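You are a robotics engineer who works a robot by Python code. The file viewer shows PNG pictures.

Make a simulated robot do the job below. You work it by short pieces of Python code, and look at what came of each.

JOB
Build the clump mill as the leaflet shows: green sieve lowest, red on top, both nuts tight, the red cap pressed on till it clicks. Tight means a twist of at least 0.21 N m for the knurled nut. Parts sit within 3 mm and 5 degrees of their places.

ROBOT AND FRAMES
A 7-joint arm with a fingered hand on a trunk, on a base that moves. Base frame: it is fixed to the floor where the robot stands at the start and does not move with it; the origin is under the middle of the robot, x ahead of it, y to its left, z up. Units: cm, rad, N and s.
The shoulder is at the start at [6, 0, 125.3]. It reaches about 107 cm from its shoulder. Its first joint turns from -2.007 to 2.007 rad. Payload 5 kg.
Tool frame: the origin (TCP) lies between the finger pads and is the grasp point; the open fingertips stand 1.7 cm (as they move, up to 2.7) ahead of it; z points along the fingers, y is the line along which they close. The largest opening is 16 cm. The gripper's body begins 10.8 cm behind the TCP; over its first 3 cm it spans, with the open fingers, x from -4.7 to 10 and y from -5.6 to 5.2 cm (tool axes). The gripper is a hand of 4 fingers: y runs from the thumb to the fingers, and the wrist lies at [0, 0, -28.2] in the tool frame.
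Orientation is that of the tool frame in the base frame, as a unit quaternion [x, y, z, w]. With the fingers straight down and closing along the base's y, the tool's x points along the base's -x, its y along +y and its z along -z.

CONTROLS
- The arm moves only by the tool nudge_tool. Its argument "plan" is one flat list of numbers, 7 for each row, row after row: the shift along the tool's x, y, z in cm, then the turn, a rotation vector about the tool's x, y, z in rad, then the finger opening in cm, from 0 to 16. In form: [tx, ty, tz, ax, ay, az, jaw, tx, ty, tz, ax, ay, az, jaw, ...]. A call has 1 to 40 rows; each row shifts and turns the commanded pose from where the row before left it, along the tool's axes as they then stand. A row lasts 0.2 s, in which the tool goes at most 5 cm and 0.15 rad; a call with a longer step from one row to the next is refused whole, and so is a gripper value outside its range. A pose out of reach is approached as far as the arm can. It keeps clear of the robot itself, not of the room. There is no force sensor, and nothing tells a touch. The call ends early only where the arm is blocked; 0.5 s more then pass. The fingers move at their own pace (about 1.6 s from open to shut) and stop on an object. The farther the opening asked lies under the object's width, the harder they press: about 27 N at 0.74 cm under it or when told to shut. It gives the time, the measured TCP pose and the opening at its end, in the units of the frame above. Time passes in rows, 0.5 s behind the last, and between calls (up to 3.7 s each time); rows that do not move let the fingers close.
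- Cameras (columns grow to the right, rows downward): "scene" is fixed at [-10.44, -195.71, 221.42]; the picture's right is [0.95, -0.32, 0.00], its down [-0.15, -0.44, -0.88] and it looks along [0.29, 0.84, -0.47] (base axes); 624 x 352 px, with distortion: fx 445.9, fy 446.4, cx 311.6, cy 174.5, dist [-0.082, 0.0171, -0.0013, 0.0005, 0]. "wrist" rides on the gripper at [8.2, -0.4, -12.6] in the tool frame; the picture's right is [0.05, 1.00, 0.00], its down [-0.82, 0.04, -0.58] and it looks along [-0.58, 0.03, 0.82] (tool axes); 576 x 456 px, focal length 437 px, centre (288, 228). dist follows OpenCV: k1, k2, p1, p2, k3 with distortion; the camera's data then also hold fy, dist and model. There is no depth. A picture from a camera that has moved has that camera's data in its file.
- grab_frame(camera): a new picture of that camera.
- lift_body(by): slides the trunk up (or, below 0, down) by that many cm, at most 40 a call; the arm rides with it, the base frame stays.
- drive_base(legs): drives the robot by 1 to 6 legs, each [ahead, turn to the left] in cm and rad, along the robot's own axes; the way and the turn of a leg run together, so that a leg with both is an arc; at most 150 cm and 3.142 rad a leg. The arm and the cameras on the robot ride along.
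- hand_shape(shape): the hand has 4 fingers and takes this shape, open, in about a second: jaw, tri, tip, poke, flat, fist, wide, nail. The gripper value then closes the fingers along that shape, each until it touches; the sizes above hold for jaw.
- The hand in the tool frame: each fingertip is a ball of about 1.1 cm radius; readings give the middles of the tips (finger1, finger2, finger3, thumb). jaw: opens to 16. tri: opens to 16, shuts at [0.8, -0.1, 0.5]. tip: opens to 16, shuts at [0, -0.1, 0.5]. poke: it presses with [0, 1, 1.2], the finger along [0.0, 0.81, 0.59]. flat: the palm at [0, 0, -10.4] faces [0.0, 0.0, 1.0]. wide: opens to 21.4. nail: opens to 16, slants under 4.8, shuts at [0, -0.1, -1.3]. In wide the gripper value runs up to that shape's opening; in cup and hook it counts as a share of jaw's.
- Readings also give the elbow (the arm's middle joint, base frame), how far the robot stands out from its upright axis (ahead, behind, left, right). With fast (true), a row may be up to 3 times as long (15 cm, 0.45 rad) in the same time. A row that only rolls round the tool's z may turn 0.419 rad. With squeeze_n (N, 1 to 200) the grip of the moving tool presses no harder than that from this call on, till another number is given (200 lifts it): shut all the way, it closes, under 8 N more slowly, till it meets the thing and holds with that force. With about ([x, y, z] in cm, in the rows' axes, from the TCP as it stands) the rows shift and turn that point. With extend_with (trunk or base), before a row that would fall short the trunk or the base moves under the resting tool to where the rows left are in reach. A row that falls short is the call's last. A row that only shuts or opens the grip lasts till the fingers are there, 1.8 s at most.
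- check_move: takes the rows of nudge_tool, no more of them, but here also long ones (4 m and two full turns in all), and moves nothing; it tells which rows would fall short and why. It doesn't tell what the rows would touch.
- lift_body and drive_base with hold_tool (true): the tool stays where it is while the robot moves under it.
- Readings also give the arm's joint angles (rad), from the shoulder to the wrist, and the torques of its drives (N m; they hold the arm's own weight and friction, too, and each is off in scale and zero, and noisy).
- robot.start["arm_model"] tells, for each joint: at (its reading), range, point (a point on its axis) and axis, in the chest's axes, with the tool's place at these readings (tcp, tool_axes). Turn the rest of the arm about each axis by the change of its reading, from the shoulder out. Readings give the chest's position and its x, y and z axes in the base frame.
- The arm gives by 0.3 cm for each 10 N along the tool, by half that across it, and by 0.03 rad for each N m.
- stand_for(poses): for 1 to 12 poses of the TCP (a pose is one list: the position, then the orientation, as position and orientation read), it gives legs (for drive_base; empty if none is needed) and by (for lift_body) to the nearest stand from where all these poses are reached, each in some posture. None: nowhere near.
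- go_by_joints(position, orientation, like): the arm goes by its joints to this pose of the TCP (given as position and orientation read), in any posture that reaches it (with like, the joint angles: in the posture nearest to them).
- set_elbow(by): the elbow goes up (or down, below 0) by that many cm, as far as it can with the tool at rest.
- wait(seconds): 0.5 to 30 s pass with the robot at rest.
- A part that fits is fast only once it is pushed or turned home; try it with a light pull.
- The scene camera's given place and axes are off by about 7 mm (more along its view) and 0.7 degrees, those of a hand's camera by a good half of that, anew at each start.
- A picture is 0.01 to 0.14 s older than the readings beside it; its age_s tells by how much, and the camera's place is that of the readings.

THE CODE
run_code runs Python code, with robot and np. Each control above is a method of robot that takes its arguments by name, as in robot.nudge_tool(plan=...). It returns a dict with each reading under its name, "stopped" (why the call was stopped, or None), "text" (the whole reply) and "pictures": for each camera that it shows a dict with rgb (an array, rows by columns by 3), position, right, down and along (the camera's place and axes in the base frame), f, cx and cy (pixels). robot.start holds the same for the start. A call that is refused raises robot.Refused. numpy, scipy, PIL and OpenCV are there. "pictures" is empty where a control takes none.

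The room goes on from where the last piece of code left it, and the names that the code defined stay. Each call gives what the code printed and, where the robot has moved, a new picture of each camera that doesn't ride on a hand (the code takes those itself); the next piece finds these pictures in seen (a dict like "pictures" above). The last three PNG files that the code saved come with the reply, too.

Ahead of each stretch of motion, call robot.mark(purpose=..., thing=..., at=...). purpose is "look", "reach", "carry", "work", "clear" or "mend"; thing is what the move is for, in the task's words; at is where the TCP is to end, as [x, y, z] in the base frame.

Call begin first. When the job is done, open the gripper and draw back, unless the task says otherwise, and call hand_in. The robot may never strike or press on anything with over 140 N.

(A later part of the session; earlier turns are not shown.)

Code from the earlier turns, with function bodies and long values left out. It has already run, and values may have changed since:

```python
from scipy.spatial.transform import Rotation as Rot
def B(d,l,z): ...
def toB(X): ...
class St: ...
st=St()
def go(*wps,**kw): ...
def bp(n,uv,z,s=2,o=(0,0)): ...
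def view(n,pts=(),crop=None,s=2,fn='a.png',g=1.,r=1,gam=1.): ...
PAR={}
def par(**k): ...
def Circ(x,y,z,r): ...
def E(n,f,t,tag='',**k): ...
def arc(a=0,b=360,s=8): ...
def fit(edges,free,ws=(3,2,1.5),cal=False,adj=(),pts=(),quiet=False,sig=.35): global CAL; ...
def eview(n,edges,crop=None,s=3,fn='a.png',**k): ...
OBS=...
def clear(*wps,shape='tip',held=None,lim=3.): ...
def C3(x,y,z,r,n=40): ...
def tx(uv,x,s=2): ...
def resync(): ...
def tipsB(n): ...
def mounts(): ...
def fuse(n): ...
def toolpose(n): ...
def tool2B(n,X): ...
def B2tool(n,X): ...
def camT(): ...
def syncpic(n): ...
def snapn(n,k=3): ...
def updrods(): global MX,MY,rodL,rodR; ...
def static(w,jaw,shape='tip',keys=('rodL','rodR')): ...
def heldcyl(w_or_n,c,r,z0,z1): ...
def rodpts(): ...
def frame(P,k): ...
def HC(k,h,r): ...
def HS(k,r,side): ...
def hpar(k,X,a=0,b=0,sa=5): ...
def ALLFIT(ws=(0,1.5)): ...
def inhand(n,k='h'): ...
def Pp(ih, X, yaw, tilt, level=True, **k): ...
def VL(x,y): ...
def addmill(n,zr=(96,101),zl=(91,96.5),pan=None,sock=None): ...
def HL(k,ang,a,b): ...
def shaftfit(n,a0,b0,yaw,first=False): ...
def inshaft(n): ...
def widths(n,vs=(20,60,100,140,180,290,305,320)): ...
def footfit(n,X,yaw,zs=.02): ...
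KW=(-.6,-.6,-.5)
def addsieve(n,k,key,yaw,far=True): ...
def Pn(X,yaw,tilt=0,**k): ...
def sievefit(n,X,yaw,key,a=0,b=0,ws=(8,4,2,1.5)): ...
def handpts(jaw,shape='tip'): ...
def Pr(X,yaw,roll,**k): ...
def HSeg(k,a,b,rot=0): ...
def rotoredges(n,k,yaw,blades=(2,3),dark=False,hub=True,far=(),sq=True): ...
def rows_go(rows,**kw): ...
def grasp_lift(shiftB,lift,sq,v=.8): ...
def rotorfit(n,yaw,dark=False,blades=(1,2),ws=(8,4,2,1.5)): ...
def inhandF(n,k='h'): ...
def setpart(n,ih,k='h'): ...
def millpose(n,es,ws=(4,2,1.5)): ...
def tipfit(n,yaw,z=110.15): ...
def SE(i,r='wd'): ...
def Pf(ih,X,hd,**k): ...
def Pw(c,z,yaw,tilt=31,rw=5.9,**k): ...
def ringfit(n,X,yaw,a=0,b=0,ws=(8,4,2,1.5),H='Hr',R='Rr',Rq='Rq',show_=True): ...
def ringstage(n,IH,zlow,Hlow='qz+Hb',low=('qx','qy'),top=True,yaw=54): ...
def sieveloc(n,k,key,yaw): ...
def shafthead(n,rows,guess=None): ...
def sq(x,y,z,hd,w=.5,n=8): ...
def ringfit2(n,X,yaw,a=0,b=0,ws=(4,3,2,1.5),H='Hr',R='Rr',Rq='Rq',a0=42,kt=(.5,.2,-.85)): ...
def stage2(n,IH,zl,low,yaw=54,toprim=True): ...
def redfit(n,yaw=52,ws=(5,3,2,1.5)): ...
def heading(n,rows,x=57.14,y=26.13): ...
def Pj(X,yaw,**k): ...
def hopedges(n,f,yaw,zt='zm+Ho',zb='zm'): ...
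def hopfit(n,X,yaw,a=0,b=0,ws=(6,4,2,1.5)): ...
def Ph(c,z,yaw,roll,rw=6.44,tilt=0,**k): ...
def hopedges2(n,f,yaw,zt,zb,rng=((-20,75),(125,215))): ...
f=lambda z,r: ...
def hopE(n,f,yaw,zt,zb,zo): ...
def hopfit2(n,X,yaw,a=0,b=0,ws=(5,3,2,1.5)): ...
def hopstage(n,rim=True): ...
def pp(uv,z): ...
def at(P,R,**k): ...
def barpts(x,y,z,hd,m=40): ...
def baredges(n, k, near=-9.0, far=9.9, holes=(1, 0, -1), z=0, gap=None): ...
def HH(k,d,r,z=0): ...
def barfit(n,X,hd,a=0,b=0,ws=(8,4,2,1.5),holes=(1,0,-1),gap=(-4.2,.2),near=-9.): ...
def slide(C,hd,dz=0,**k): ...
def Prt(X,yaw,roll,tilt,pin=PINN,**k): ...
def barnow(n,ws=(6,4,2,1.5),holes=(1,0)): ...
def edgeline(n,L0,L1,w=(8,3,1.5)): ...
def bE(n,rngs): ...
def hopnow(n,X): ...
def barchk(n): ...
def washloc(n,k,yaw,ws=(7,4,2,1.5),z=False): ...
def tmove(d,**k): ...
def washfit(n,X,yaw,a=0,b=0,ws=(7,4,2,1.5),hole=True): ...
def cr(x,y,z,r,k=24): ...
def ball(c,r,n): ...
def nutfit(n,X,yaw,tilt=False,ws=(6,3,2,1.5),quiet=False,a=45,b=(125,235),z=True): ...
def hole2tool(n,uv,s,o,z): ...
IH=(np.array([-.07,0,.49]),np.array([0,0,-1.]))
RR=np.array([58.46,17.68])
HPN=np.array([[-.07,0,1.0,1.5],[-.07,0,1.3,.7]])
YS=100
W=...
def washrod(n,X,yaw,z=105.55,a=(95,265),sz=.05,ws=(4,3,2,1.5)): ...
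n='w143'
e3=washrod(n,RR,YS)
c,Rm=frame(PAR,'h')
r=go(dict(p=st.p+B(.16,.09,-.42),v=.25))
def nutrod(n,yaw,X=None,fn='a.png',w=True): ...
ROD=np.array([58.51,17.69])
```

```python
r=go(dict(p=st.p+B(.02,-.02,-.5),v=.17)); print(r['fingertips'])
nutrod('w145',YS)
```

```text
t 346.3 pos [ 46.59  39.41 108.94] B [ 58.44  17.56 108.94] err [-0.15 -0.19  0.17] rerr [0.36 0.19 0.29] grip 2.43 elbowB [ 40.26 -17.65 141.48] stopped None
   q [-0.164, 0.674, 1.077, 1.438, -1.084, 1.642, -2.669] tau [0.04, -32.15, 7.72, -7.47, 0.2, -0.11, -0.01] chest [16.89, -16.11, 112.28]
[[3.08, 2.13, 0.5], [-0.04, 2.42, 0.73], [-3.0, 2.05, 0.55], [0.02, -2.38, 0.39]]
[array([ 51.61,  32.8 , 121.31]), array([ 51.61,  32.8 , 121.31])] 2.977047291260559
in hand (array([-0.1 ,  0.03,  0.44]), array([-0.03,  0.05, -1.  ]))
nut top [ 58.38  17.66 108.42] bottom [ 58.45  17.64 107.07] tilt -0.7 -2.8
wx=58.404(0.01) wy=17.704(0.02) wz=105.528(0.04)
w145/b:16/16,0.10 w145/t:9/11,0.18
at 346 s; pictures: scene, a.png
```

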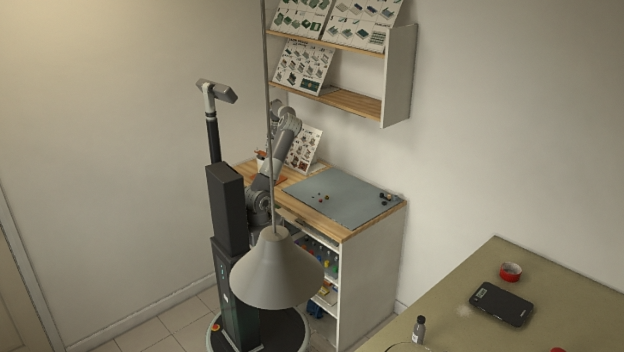

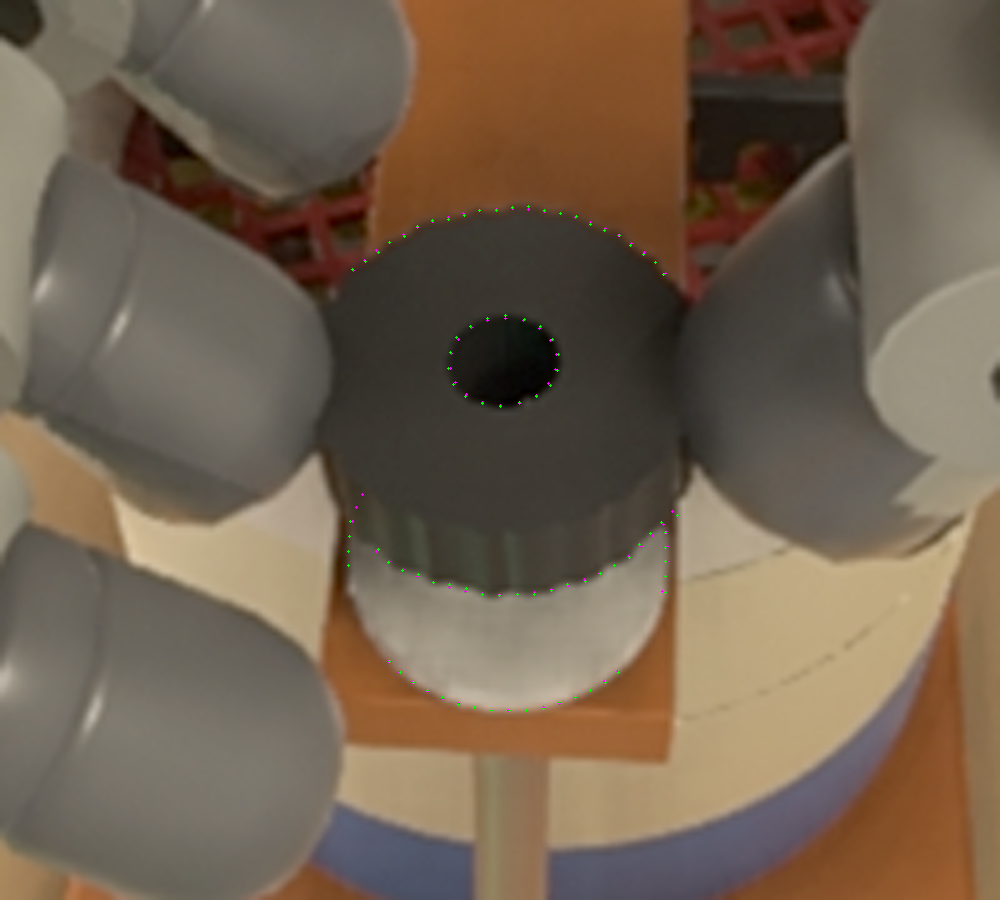

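```python
r=go(dict(p=st.p+B(-.04,0,-.4),v=.17)); print(r['fingertips'])
nutrod('w146',YS)
```

```text
t 347.2 pos [ 46.61  39.4  108.39] B [ 58.45  17.55 108.39] err [-0.09 -0.19  0.02] rerr [0.47 0.14 0.45] grip 2.43 elbowB [ 40.5  -17.81 141.25] stopped None
   q [-0.161, 0.675, 1.077, 1.449, -1.082, 1.628, -2.66] tau [0.06, -32.93, 8.18, -7.3, 0.44, 0.13, 0.01] chest [16.89, -16.11, 112.28]
[[3.08, 2.13, 0.5], [-0.04, 2.42, 0.73], [-3.0, 2.05, 0.55], [0.02, -2.38, 0.39]]
[array([ 51.72,  32.65, 120.88]), array([ 51.72,  32.65, 120.88])] 4.430574591861599
in hand (array([-0.1 ,  0.01,  0.44]), array([ 0.04,  0.03, -1.  ]))
nut top [ 58.44  17.56 107.94] bottom [ 58.48  17.63 106.59] tilt 3.1 -1.6
wx=58.492(0.01) wy=17.612(0.02) wz=105.532(0.04)
w146/b:16/16,0.08 w146/t:6/11,0.24
at 347 s; pictures: scene, a.png
```

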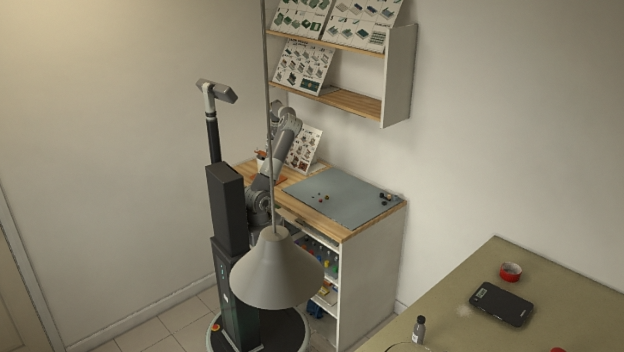

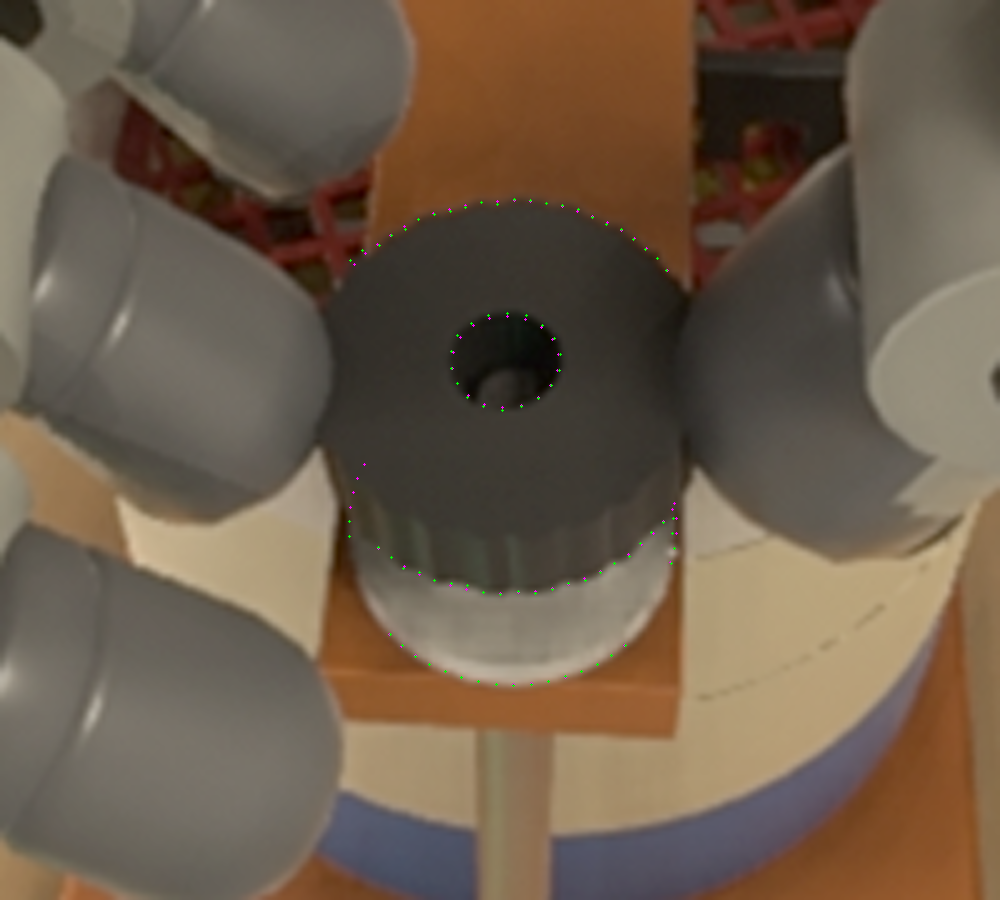

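```python
r=go(dict(p=st.p+B(0,.07,-.5),v=.17)); print(r['fingertips'])
nutrod('w147',YS)
```

```text
t 348.0 pos [ 46.64  39.43 107.93] B [ 58.49  17.56 107.93] err [-0.03 -0.22  0.06] rerr [0.47 0.14 0.45] grip 2.43 elbowB [ 40.75 -17.39 140.93] stopped None
   q [-0.161, 0.681, 1.075, 1.456, -1.082, 1.618, -2.653] tau [-0.42, -31.03, 7.06, -7.32, 0.38, 0.54, 0.0] chest [16.89, -16.1, 112.28]
[[3.08, 2.13, 0.5], [0.02, 2.27, 0.72], [-3.0, 2.05, 0.55], [-0.05, -2.57, 0.46]]
[array([ 51.63,  32.84, 120.37]), array([ 51.63,  32.84, 120.37])] 5.577597059779078
in hand (array([-0.1 , -0.05,  0.35]), array([-0.03, -0.01, -1.  ]))
nut top [ 58.5   17.67 107.53] bottom [ 58.5   17.64 106.18] tilt -1.4 0.1
wx=58.485(0.01) wy=17.679(0.02) wz=105.561(0.04)
w147/b:16/16,0.13 w147/t:6/11,0.51
at 348 s; pictures: scene, a.png
```

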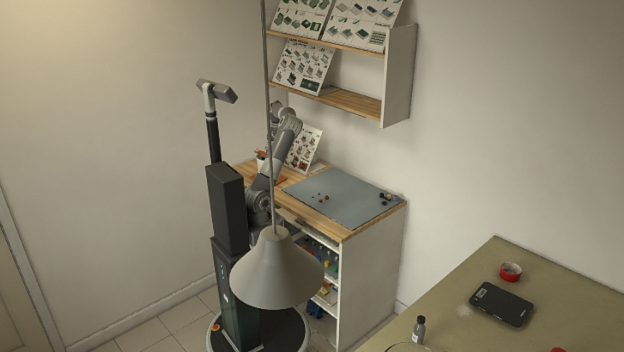

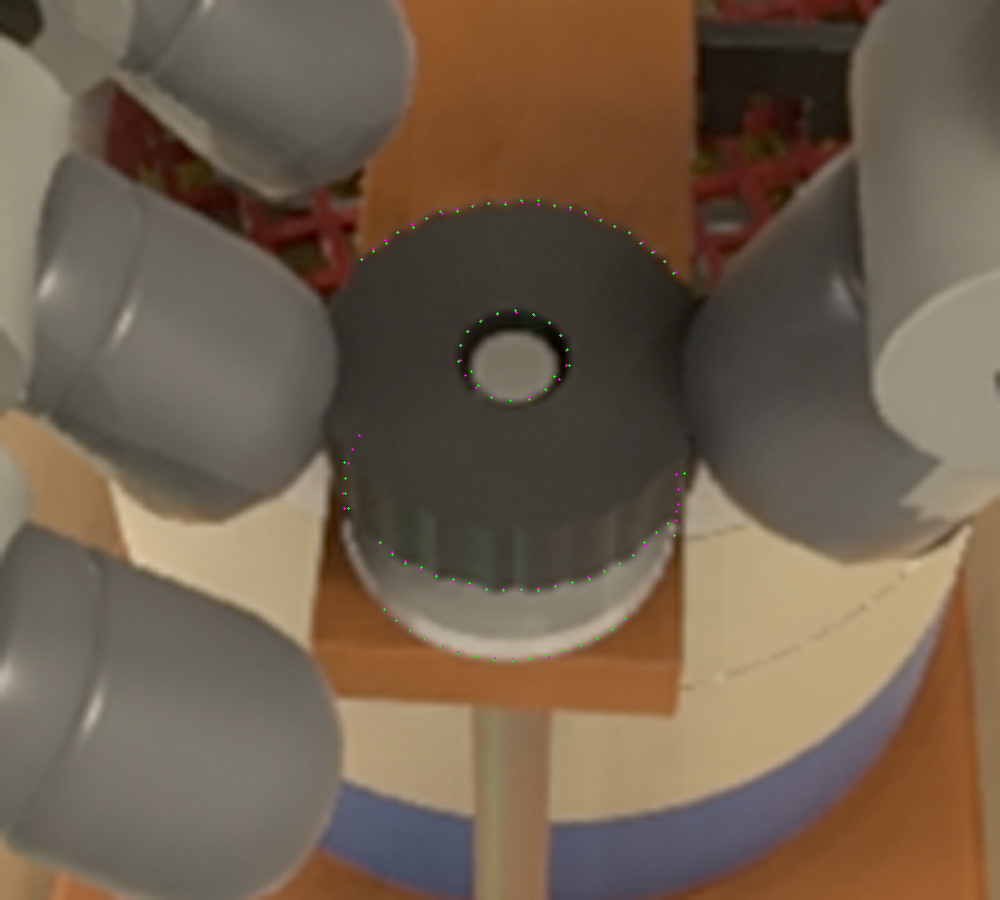

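```python
r=go(dict(p=st.p+B(0.03,0,-.25),v=.13)); print(r['fingertips'])
nutrod('w148',YS)
```

```text
t 348.6 pos [ 46.55  39.39 107.76] B [ 58.4   17.56 107.76] err [-0.15 -0.27  0.14] rerr [0.47 0.14 0.45] grip 2.43 elbowB [ 40.67 -17.63 141.04] stopped None
   q [-0.164, 0.684, 1.073, 1.456, -1.084, 1.616, -2.651] tau [-0.62, -28.85, 6.74, -6.85, 0.25, 0.14, 0.0] chest [16.88, -16.13, 112.29]
[[3.08, 2.13, 0.5], [0.07, 2.31, 0.59], [-3.0, 2.05, 0.55], [-0.05, -2.57, 0.46]]
[array([ 51.69,  32.79, 120.38]), array([ 51.69,  32.79, 120.38])] 1.4581937337556856
in hand (array([-0.14, -0.01,  0.69]), array([ 0.3 ,  0.06, -0.95]))
nut top [ 58.44  17.67 107.11] bottom [ 58.45  18.1  105.83] tilt 18.5 -0.3
wx=58.457(0.01) wy=17.628(0.02) wz=105.561(0.04)
w148/b:16/16,0.04 w148/t:5/11,0.33
at 349 s; pictures: scene, a.png
```

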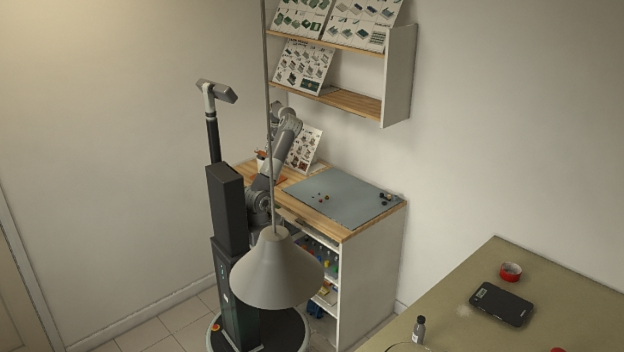

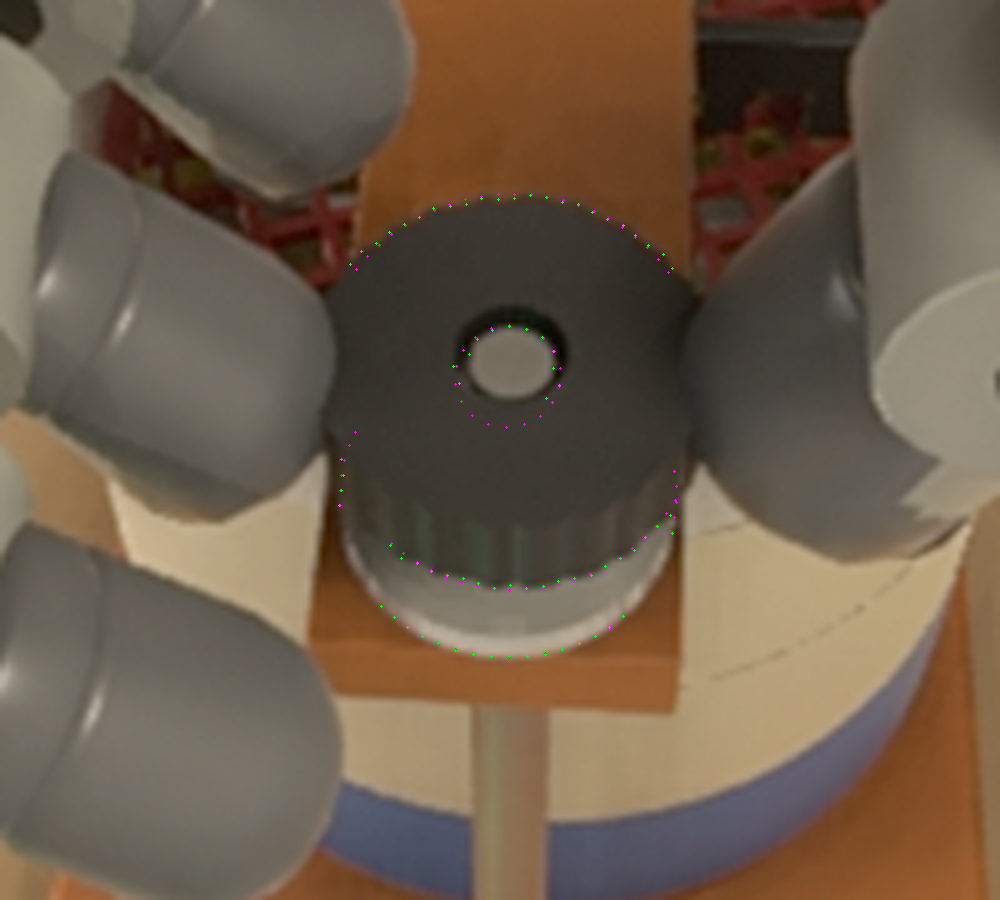

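```python
def twist(deg,dz=0.,about=(-.09,-.03,0),step=.15,jaw=None,shiftB=(0,0,0),**kw):
    # clockwise seen from above for deg>0, about a tool-fixed point
    n=int(np.ceil(abs(np.radians(deg))/step-1e-6)); a=np.radians(deg)/n; c=np.array(about,float); Rz=Rot.from_rotvec([0,0,a]); rows=[]; R=st.R
    for i in range(n):
        d=c-Rz.apply(c)+[0,0,dz/n]+R.inv().apply(B(*shiftB))/n; rows.append([*d,0,0,a,st.jaw if jaw is None else jaw]); R=R*Rz
    for i in range(0,n,40): r=rows_go(rows[i:i+40],**kw)
    print(r['fingertips'],'yaw',round(yawnow(),1)); return r
def yawnow():
    v=toB(st.R.apply([-1,0,0])); return np.degrees(np.arctan2(v[1],v[0]))
print(yawnow())
robot.mark(purpose="work",thing="screw the first knurled nut down",at=[float(x) for x in st.p])
r=twist(120,dz=.03,shiftB=(-.05,-.05,0))
snapn('w149'); view('w149',[],crop=(190,170,390,350),s=5,fn='a.png',gam=.7)
```

```text
100.0
t 351.9 pos [ 46.4   39.44 107.7 ] B [ 58.28  17.67 107.7 ] err [-0.16 -0.27  0.11] rerr [-0.12  0.11  0.63] grip 2.4 elbowB [ 37.02 -14.81 143.44] stopped None
   q [-0.321, 0.565, 0.784, 1.456, -0.853, 1.532, -0.651] tau [0.52, -31.11, 3.52, -8.22, -0.33, -0.41, -0.03] chest [16.87, -16.13, 112.29]
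[[3.02, 1.98, 0.48], [0.06, 2.4, 0.59], [-3.0, 2.05, 0.55], [0.08, -2.44, 0.46]] yaw -20.0
[array([ 38.42,  38.46, 120.27]), array([ 38.42,  38.46, 120.27])] 7.007666554987004
at 352 s; pictures: scene, a.png
```

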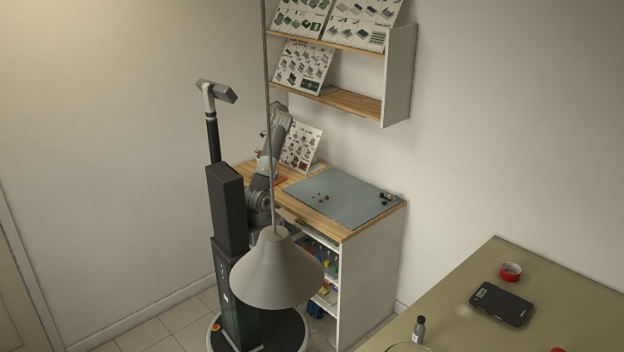

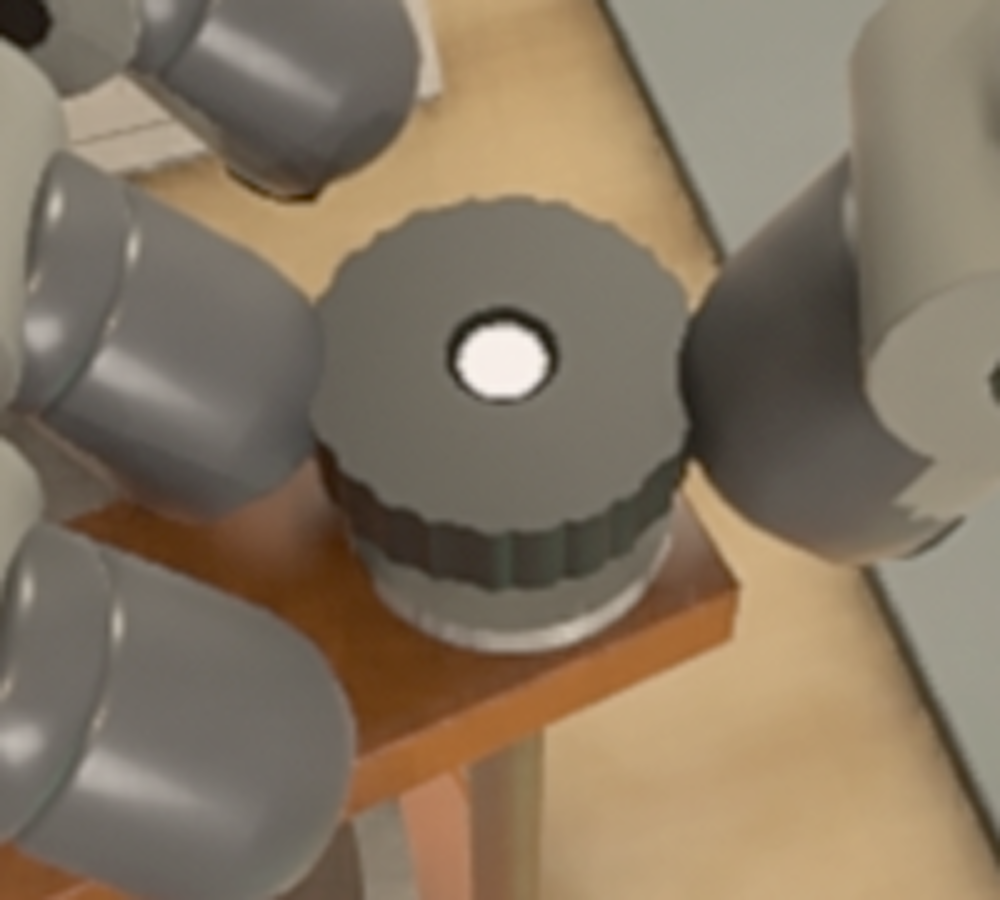

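```python
r=twist(195,dz=.07,about=(-.1,0,0))
snapn('w150'); view('w150',[],crop=(190,170,390,350),s=5,fn='a.png',gam=.7); view('w150',[],s=2,fn='b.png',gam=.7)
```

```text
t 357.0 pos [ 46.48  39.43 107.78] B [ 58.35  17.63 107.78] err [-0.28 -0.27  0.26] rerr [ 0.23 -0.02  0.02] grip 2.43 elbowB [ 31.81 -10.11 145.45] stopped None
   q [-0.709, 0.461, 0.201, 1.456, -0.511, 1.457, 2.569] tau [1.05, -34.91, -0.92, -8.59, -0.72, 0.21, 0.0] chest [16.87, -16.08, 112.25]
[[2.95, 2.09, 0.55], [-0.01, 2.29, 0.65], [-3.0, 2.05, 0.66], [0.05, -2.51, 0.45]] yaw 145.0
[array([ 54.75,  38.19, 120.25]), array([ 54.75,  38.19, 120.25])] 10.909092755035738
at 357 s; pictures: scene, a.png, b.png
```

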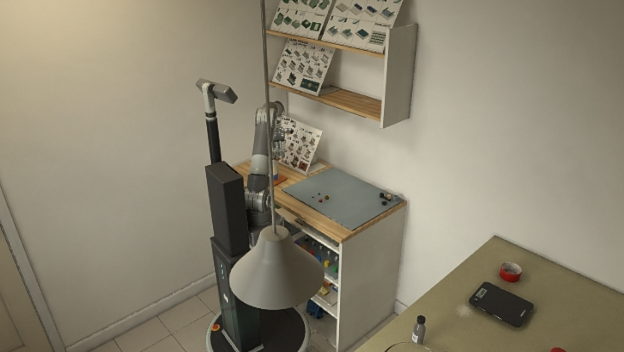

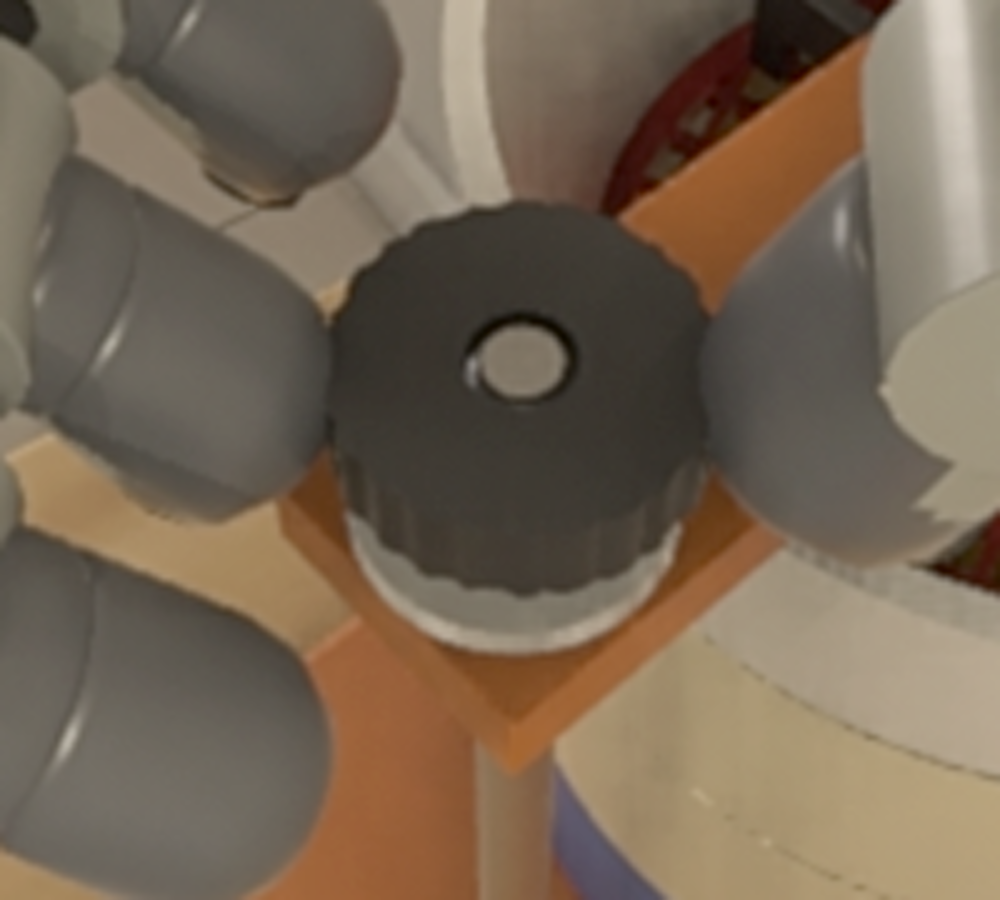

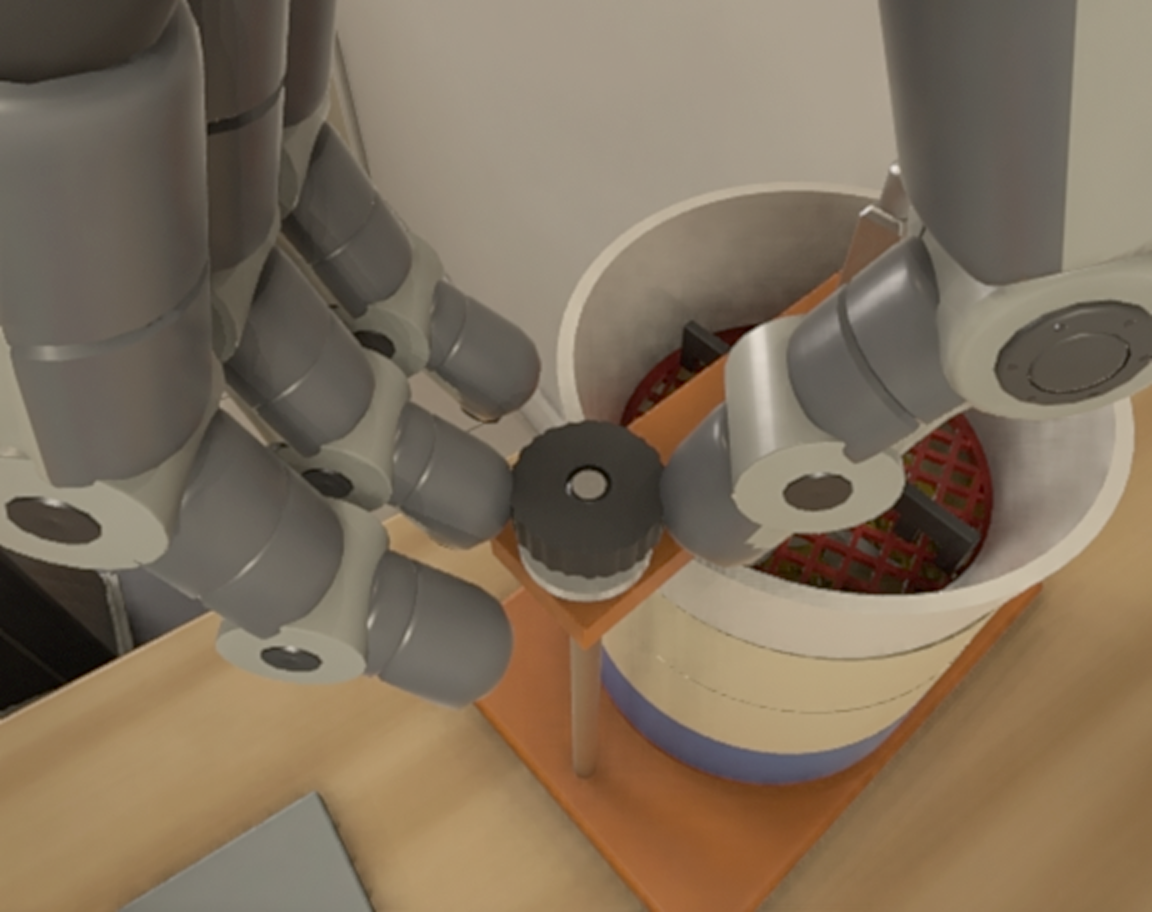

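```python
def nutgap(n,yaw,X,g0=1.9,show=False,tip=True):
    par(qx=(X[0],1),qy=(X[1],1),qz=(X[2],1),qg=(g0,1),qt=(g0-1.8,1),rt=(.31,.02))
    es=[E(n,Circ('qx','qy','qz','Rn'),arc(yaw-50,yaw+50,4),'t'),E(n,Circ('qx','qy','qz-Hn','Rn'),arc(yaw+145,yaw+215,4),'b')]
    fit(es,'qx qy',ws=(6,3),quiet=True); fit(es,'qx qy qz',ws=(2,),quiet=True)
    es+=[E(n,Circ('qx','qy','qz','rn'),arc(yaw-100,yaw+100,15),'h',key=(.6,.6,.5)),E(n,Circ('qx','qy','qz-qg-Hwa','Rwa'),arc(yaw+140,yaw+220,5),'w',key=KW)]
    fit(es,'qx qy qz qg',ws=(3,2,1.5),quiet=True)
    print(n,'axis',round(PAR['qx'],2),round(PAR['qy'],2),'top',round(PAR['qz'],2),'top over washer',round(PAR['qg'],3),'in tool',B2tool(n,[PAR['qx'],PAR['qy'],PAR['qz']]))
    if show: eview(n,es,crop=(240,195,350,315),s=8,fn='a.png',gam=.6,r=2)
    return es
for n,y in(('w147',100),('w148',100),('w149',-20),('w150',145)): e2=nutgap(n,y,tool2B(n,[-.1,-.05,.35]),show=True)
```

```text
w147 axis 58.49 17.69 top 107.47 top over washer 1.941 in tool [-0.12 -0.04  0.41]
w148 axis 58.47 17.64 top 107.5 top over washer 1.943 in tool [-0.1  -0.03  0.31]
w149 axis 58.42 17.68 top 107.42 top over washer 1.826 in tool [-0.05  0.01  0.27]
w150 axis 58.44 17.67 top 107.44 top over washer 1.779 in tool [-0.03 -0.11  0.29]
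at 357 s; pictures: a.png
```

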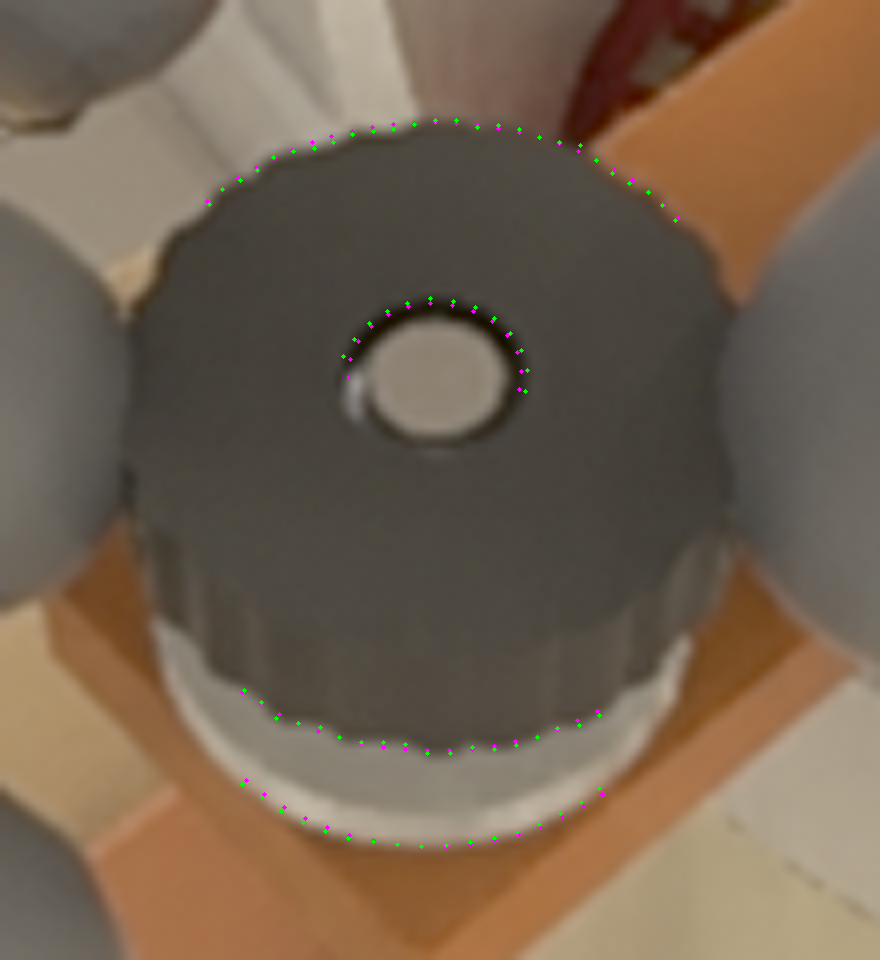

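```python
def roll(deg,jaw=None,step=.41,pre=[],post=[],**kw):
    n=int(np.ceil(abs(np.radians(deg))/step-1e-6)); a=np.radians(deg)/n; j=st.jaw if jaw is None else jaw
    r=rows_go(list(pre)+[[0,0,0,0,0,a,j]]*n+list(post),**kw); print(r['fingertips'],'yaw',round(yawnow(),1)); return r
def srow(dB,jaw): return [*st.R.inv().apply(B(*dB)),0,0,0,jaw]
print(toB(st.p))
r=roll(-320,jaw=4.0,pre=[[0,0,0,0,0,0,4.0],srow((-.15,0,0),4.0)])
snapn('w151'); e2=nutgap('w151',105,[58.46,17.67,107.42],1.78,show=True)
```

```text
[ 58.71  17.76 107.52]
t 361.6 pos [ 46.52  39.42 107.81] B [ 58.38  17.6  107.81] err [-0.1  -0.22  0.29] rerr [0.36 0.21 0.57] grip 4.04 elbowB [ 40.61 -17.17 141.01] stopped None
   q [-0.161, 0.686, 1.08, 1.461, -1.089, 1.616, -2.735] tau [-0.63, -31.39, 8.2, -7.46, -0.01, -0.07, -0.03] chest [16.88, -16.11, 112.24]
[[3.01, 3.06, 0.62], [0.01, 3.18, 0.73], [-2.96, 3.01, 0.53], [0.01, -3.31, 0.43]] yaw 105.0
[array([ 52.05,  33.26, 120.12]), array([ 52.05,  33.26, 120.12])] 2.961763675682261
w151 axis 58.49 17.66 top 107.42 top over washer 1.838 in tool [-0.06 -0.17  0.26]
at 362 s; pictures: scene, a.png
```

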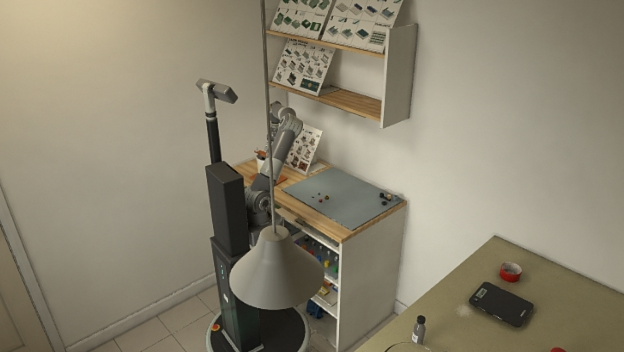

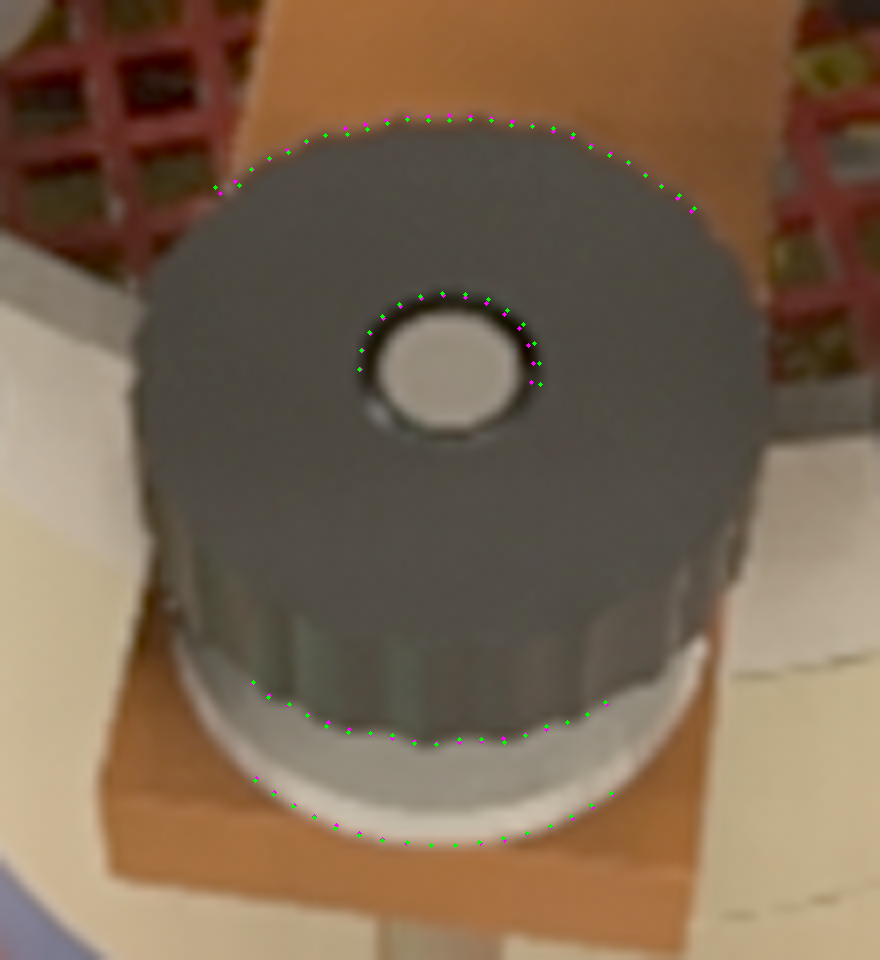

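```python
r=roll(325,jaw=2.3,step=.3,pre=[[-.04,-.08,0,0,0,0,4.0],[0,0,0,0,0,0,2.3],[0,0,0,0,0,0,2.3],[0,0,.08,0,0,0,2.3]],squeeze_n=12)
snapn('w152'); e2=nutgap('w152',140,[58.46,17.67,107.3],1.7,show=True)
```

```text
t 367.5 pos [ 46.41  39.59 107.56] B [ 58.35  17.8  107.56] err [-0.25 -0.13  0.12] rerr [ 0.26  0.19 -0.05] grip 2.39 elbowB [ 31.39  -9.83 145.28] stopped None
   q [-0.735, 0.463, 0.168, 1.456, -0.494, 1.456, 2.648] tau [0.64, -35.29, 0.63, -9.42, -0.35, 0.14, 0.03] chest [16.82, -16.03, 112.42]
[[2.98, 2.03, 0.61], [0.07, 2.28, 0.67], [-3.0, 2.15, 0.51], [0.0, -2.47, 0.47]] yaw 140.0
[array([ 54.53,  37.52, 120.17]), array([ 54.53,  37.52, 120.17])] 17.060659823749187
w152 axis 58.49 17.7 top 107.29 top over washer 1.686 in tool [ 0.1  -0.09  0.29]
at 368 s; pictures: scene, a.png
```

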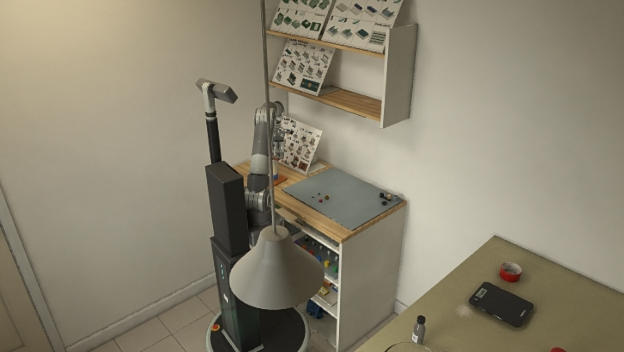

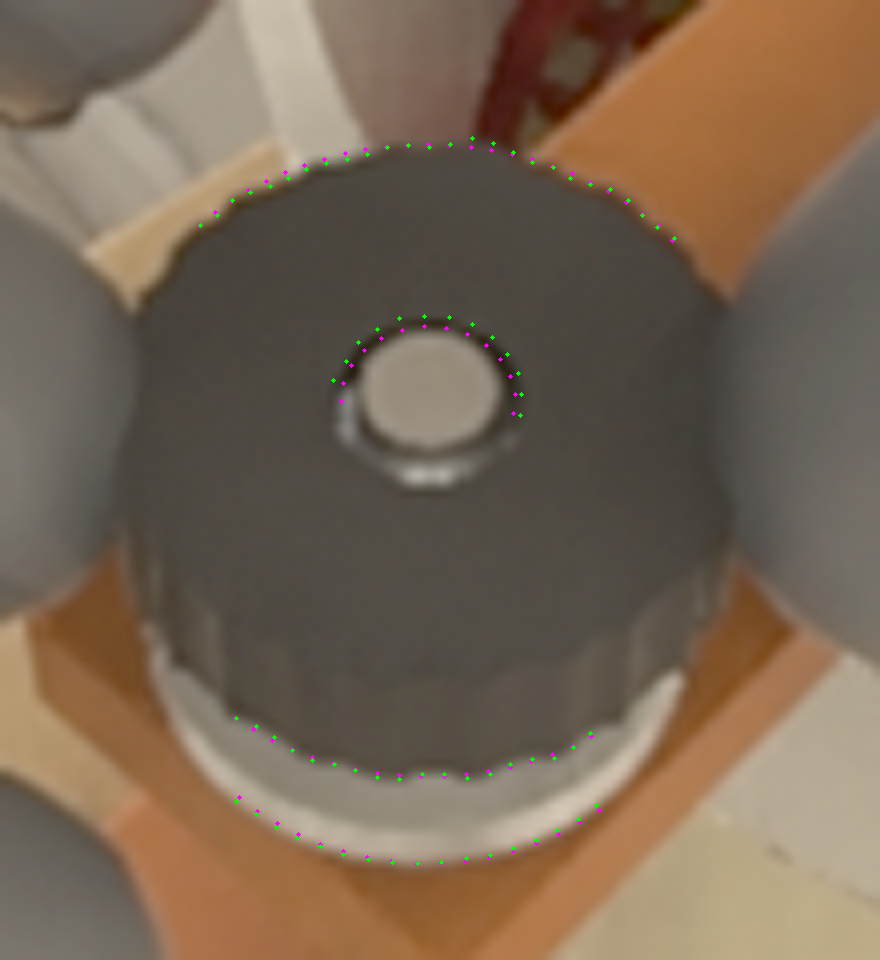

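```python
def stroke(back=325,fwd=325,dz=.11,jaw=2.3,sq=12,step=.3,op=4.0,shiftB=(0,0,0)):
    n=int(np.ceil(np.radians(back)/.41)); rows=[[0,0,0,0,0,0,op]]+[[0,0,0,0,0,-np.radians(back)/n,op]]*n
    R1=st.R*Rot.from_rotvec([0,0,-np.radians(back)]); s=R1.inv().apply(B(*shiftB))
    rows+=[[s[0],s[1],dz,0,0,0,op],[0,0,0,0,0,0,jaw],[0,0,0,0,0,0,jaw]]
    m=int(np.ceil(np.radians(fwd)/step)); rows+=[[0,0,0,0,0,np.radians(fwd)/m,jaw]]*m
    assert len(rows)<=40,len(rows)
    r=rows_go(rows,squeeze_n=sq); print(r['fingertips'],'yaw',round(yawnow(),1)); return r
r=stroke()
snapn('w153'); e2=nutgap('w153',140,[58.46,17.67,107.2],1.58,show=True)
```

```text
t 377.5 pos [ 46.62  39.64 107.46] B [ 58.56  17.76 107.46] err [-0.04 -0.08  0.13] rerr [ 0.24  0.08 -0.05] grip 2.35 elbowB [ 33.28 -11.23 144.86] stopped None
   q [-0.576, 0.482, 0.391, 1.459, -0.609, 1.463, 2.724] tau [0.61, -34.94, 2.02, -8.17, 0.11, 0.41, -0.06] chest [16.77, -16.22, 112.25]
[[2.98, 2.03, 0.61], [-0.05, 2.38, 0.68], [-2.93, 2.04, 0.5], [0.0, -2.47, 0.47]] yaw 140.0
[array([ 54.48,  37.7 , 119.96]), array([ 54.48,  37.7 , 119.96])] 1.2085846125730995
w153 axis 58.56 17.77 top 107.15 top over washer 1.571 in tool [ 0.06 -0.05  0.28]
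at 378 s; pictures: scene, a.png
```

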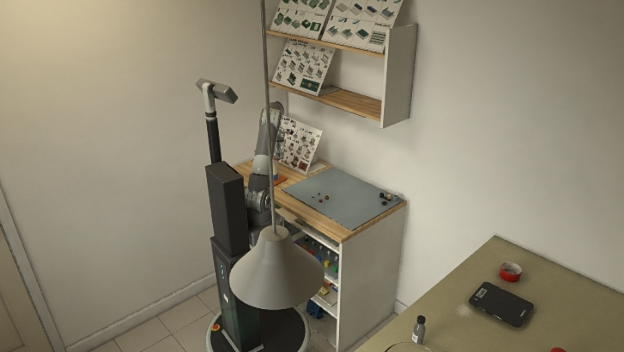

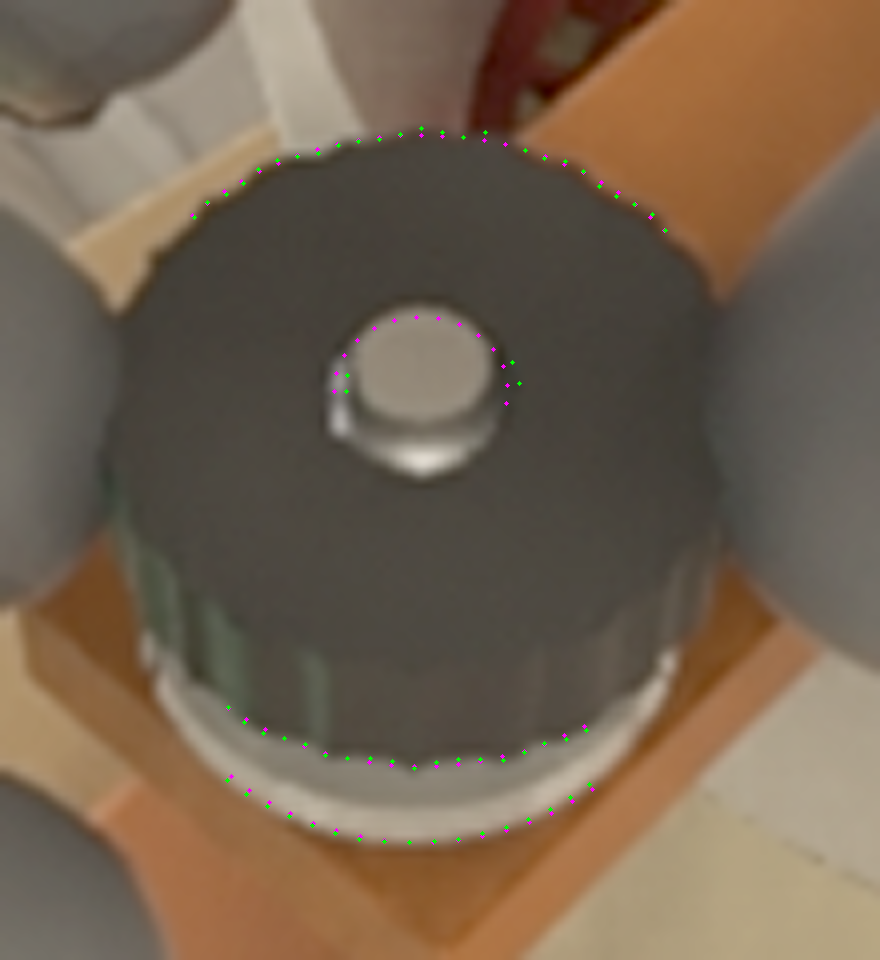

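```python
r=stroke(shiftB=(-.05,-.03,0))
snapn('w154'); e2=nutgap('w154',140,[58.48,17.7,107.05],1.46,show=True)
```

```text
t 387.4 pos [ 46.38  39.53 107.33] B [ 58.3   17.76 107.33] err [-0.24 -0.14  0.11] rerr [ 0.31 -0.28  0.06] grip 2.28 elbowB [ 36.42 -14.42 143.91] stopped None
   q [-0.358, 0.546, 0.723, 1.466, -0.806, 1.497, 2.841] tau [1.4, -33.37, 3.4, -7.88, -0.03, 0.5, 0.02] chest [16.77, -16.21, 112.25]
[[2.98, 2.03, 0.61], [-0.03, 2.29, 0.56], [-3.01, 2.01, 0.54], [-0.02, -2.55, 0.47]] yaw 140.0
[array([ 54.36,  37.56, 119.91]), array([ 54.36,  37.56, 119.91])] 2.061200454840806
w154 axis 58.46 17.72 top 107.04 top over washer 1.473 in tool [ 0.13 -0.09  0.29]
at 387 s; pictures: scene, a.png
```

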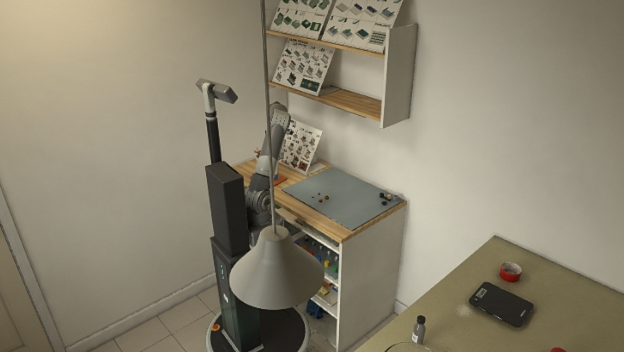

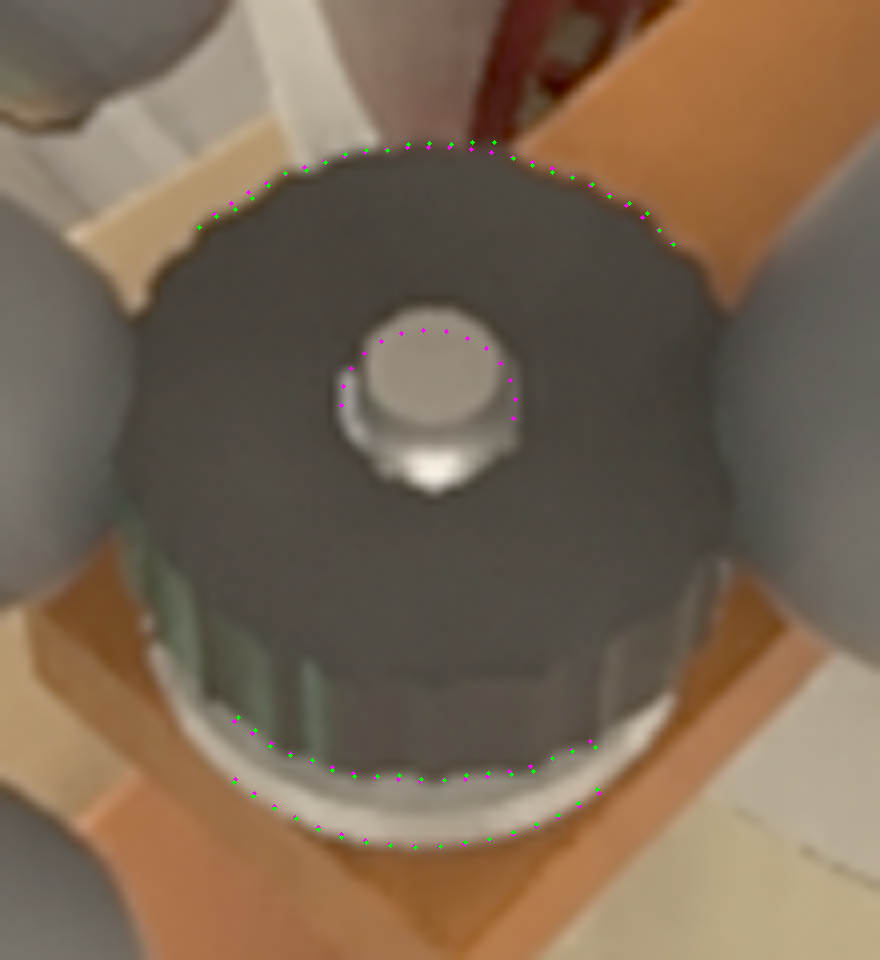

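```python
r=stroke(back=325,fwd=165,dz=.08)
snapn('w155'); e2=nutgap('w155',-60,[58.48,17.7,107.0],1.42,show=True)
```

```text
t 395.6 pos [ 46.35  39.48 107.34] B [ 58.25  17.72 107.34] err [-0.27 -0.19  0.2 ] rerr [-0.04 -0.11 -0.7 ] grip 2.45 elbowB [ 42.44 -18.23 139.75] stopped None
   q [-0.129, 0.738, 1.164, 1.466, -1.182, 1.653, 0.201] tau [1.37, -32.81, 8.38, -7.1, 0.09, 0.4, -0.06] chest [16.75, -16.21, 112.26]
[[3.01, 2.04, 0.58], [0.02, 2.42, 0.69], [-3.03, 2.22, 0.66], [-0.05, -2.4, 0.46]] yaw -60.0
[array([ 39.58,  44.05, 119.82]), array([ 39.58,  44.05, 119.82])] 2.5774181185022744
w155 axis 58.3 17.78 top 107.1 top over washer 1.28 in tool [0.04 0.01 0.19]
at 396 s; pictures: scene, a.png
```

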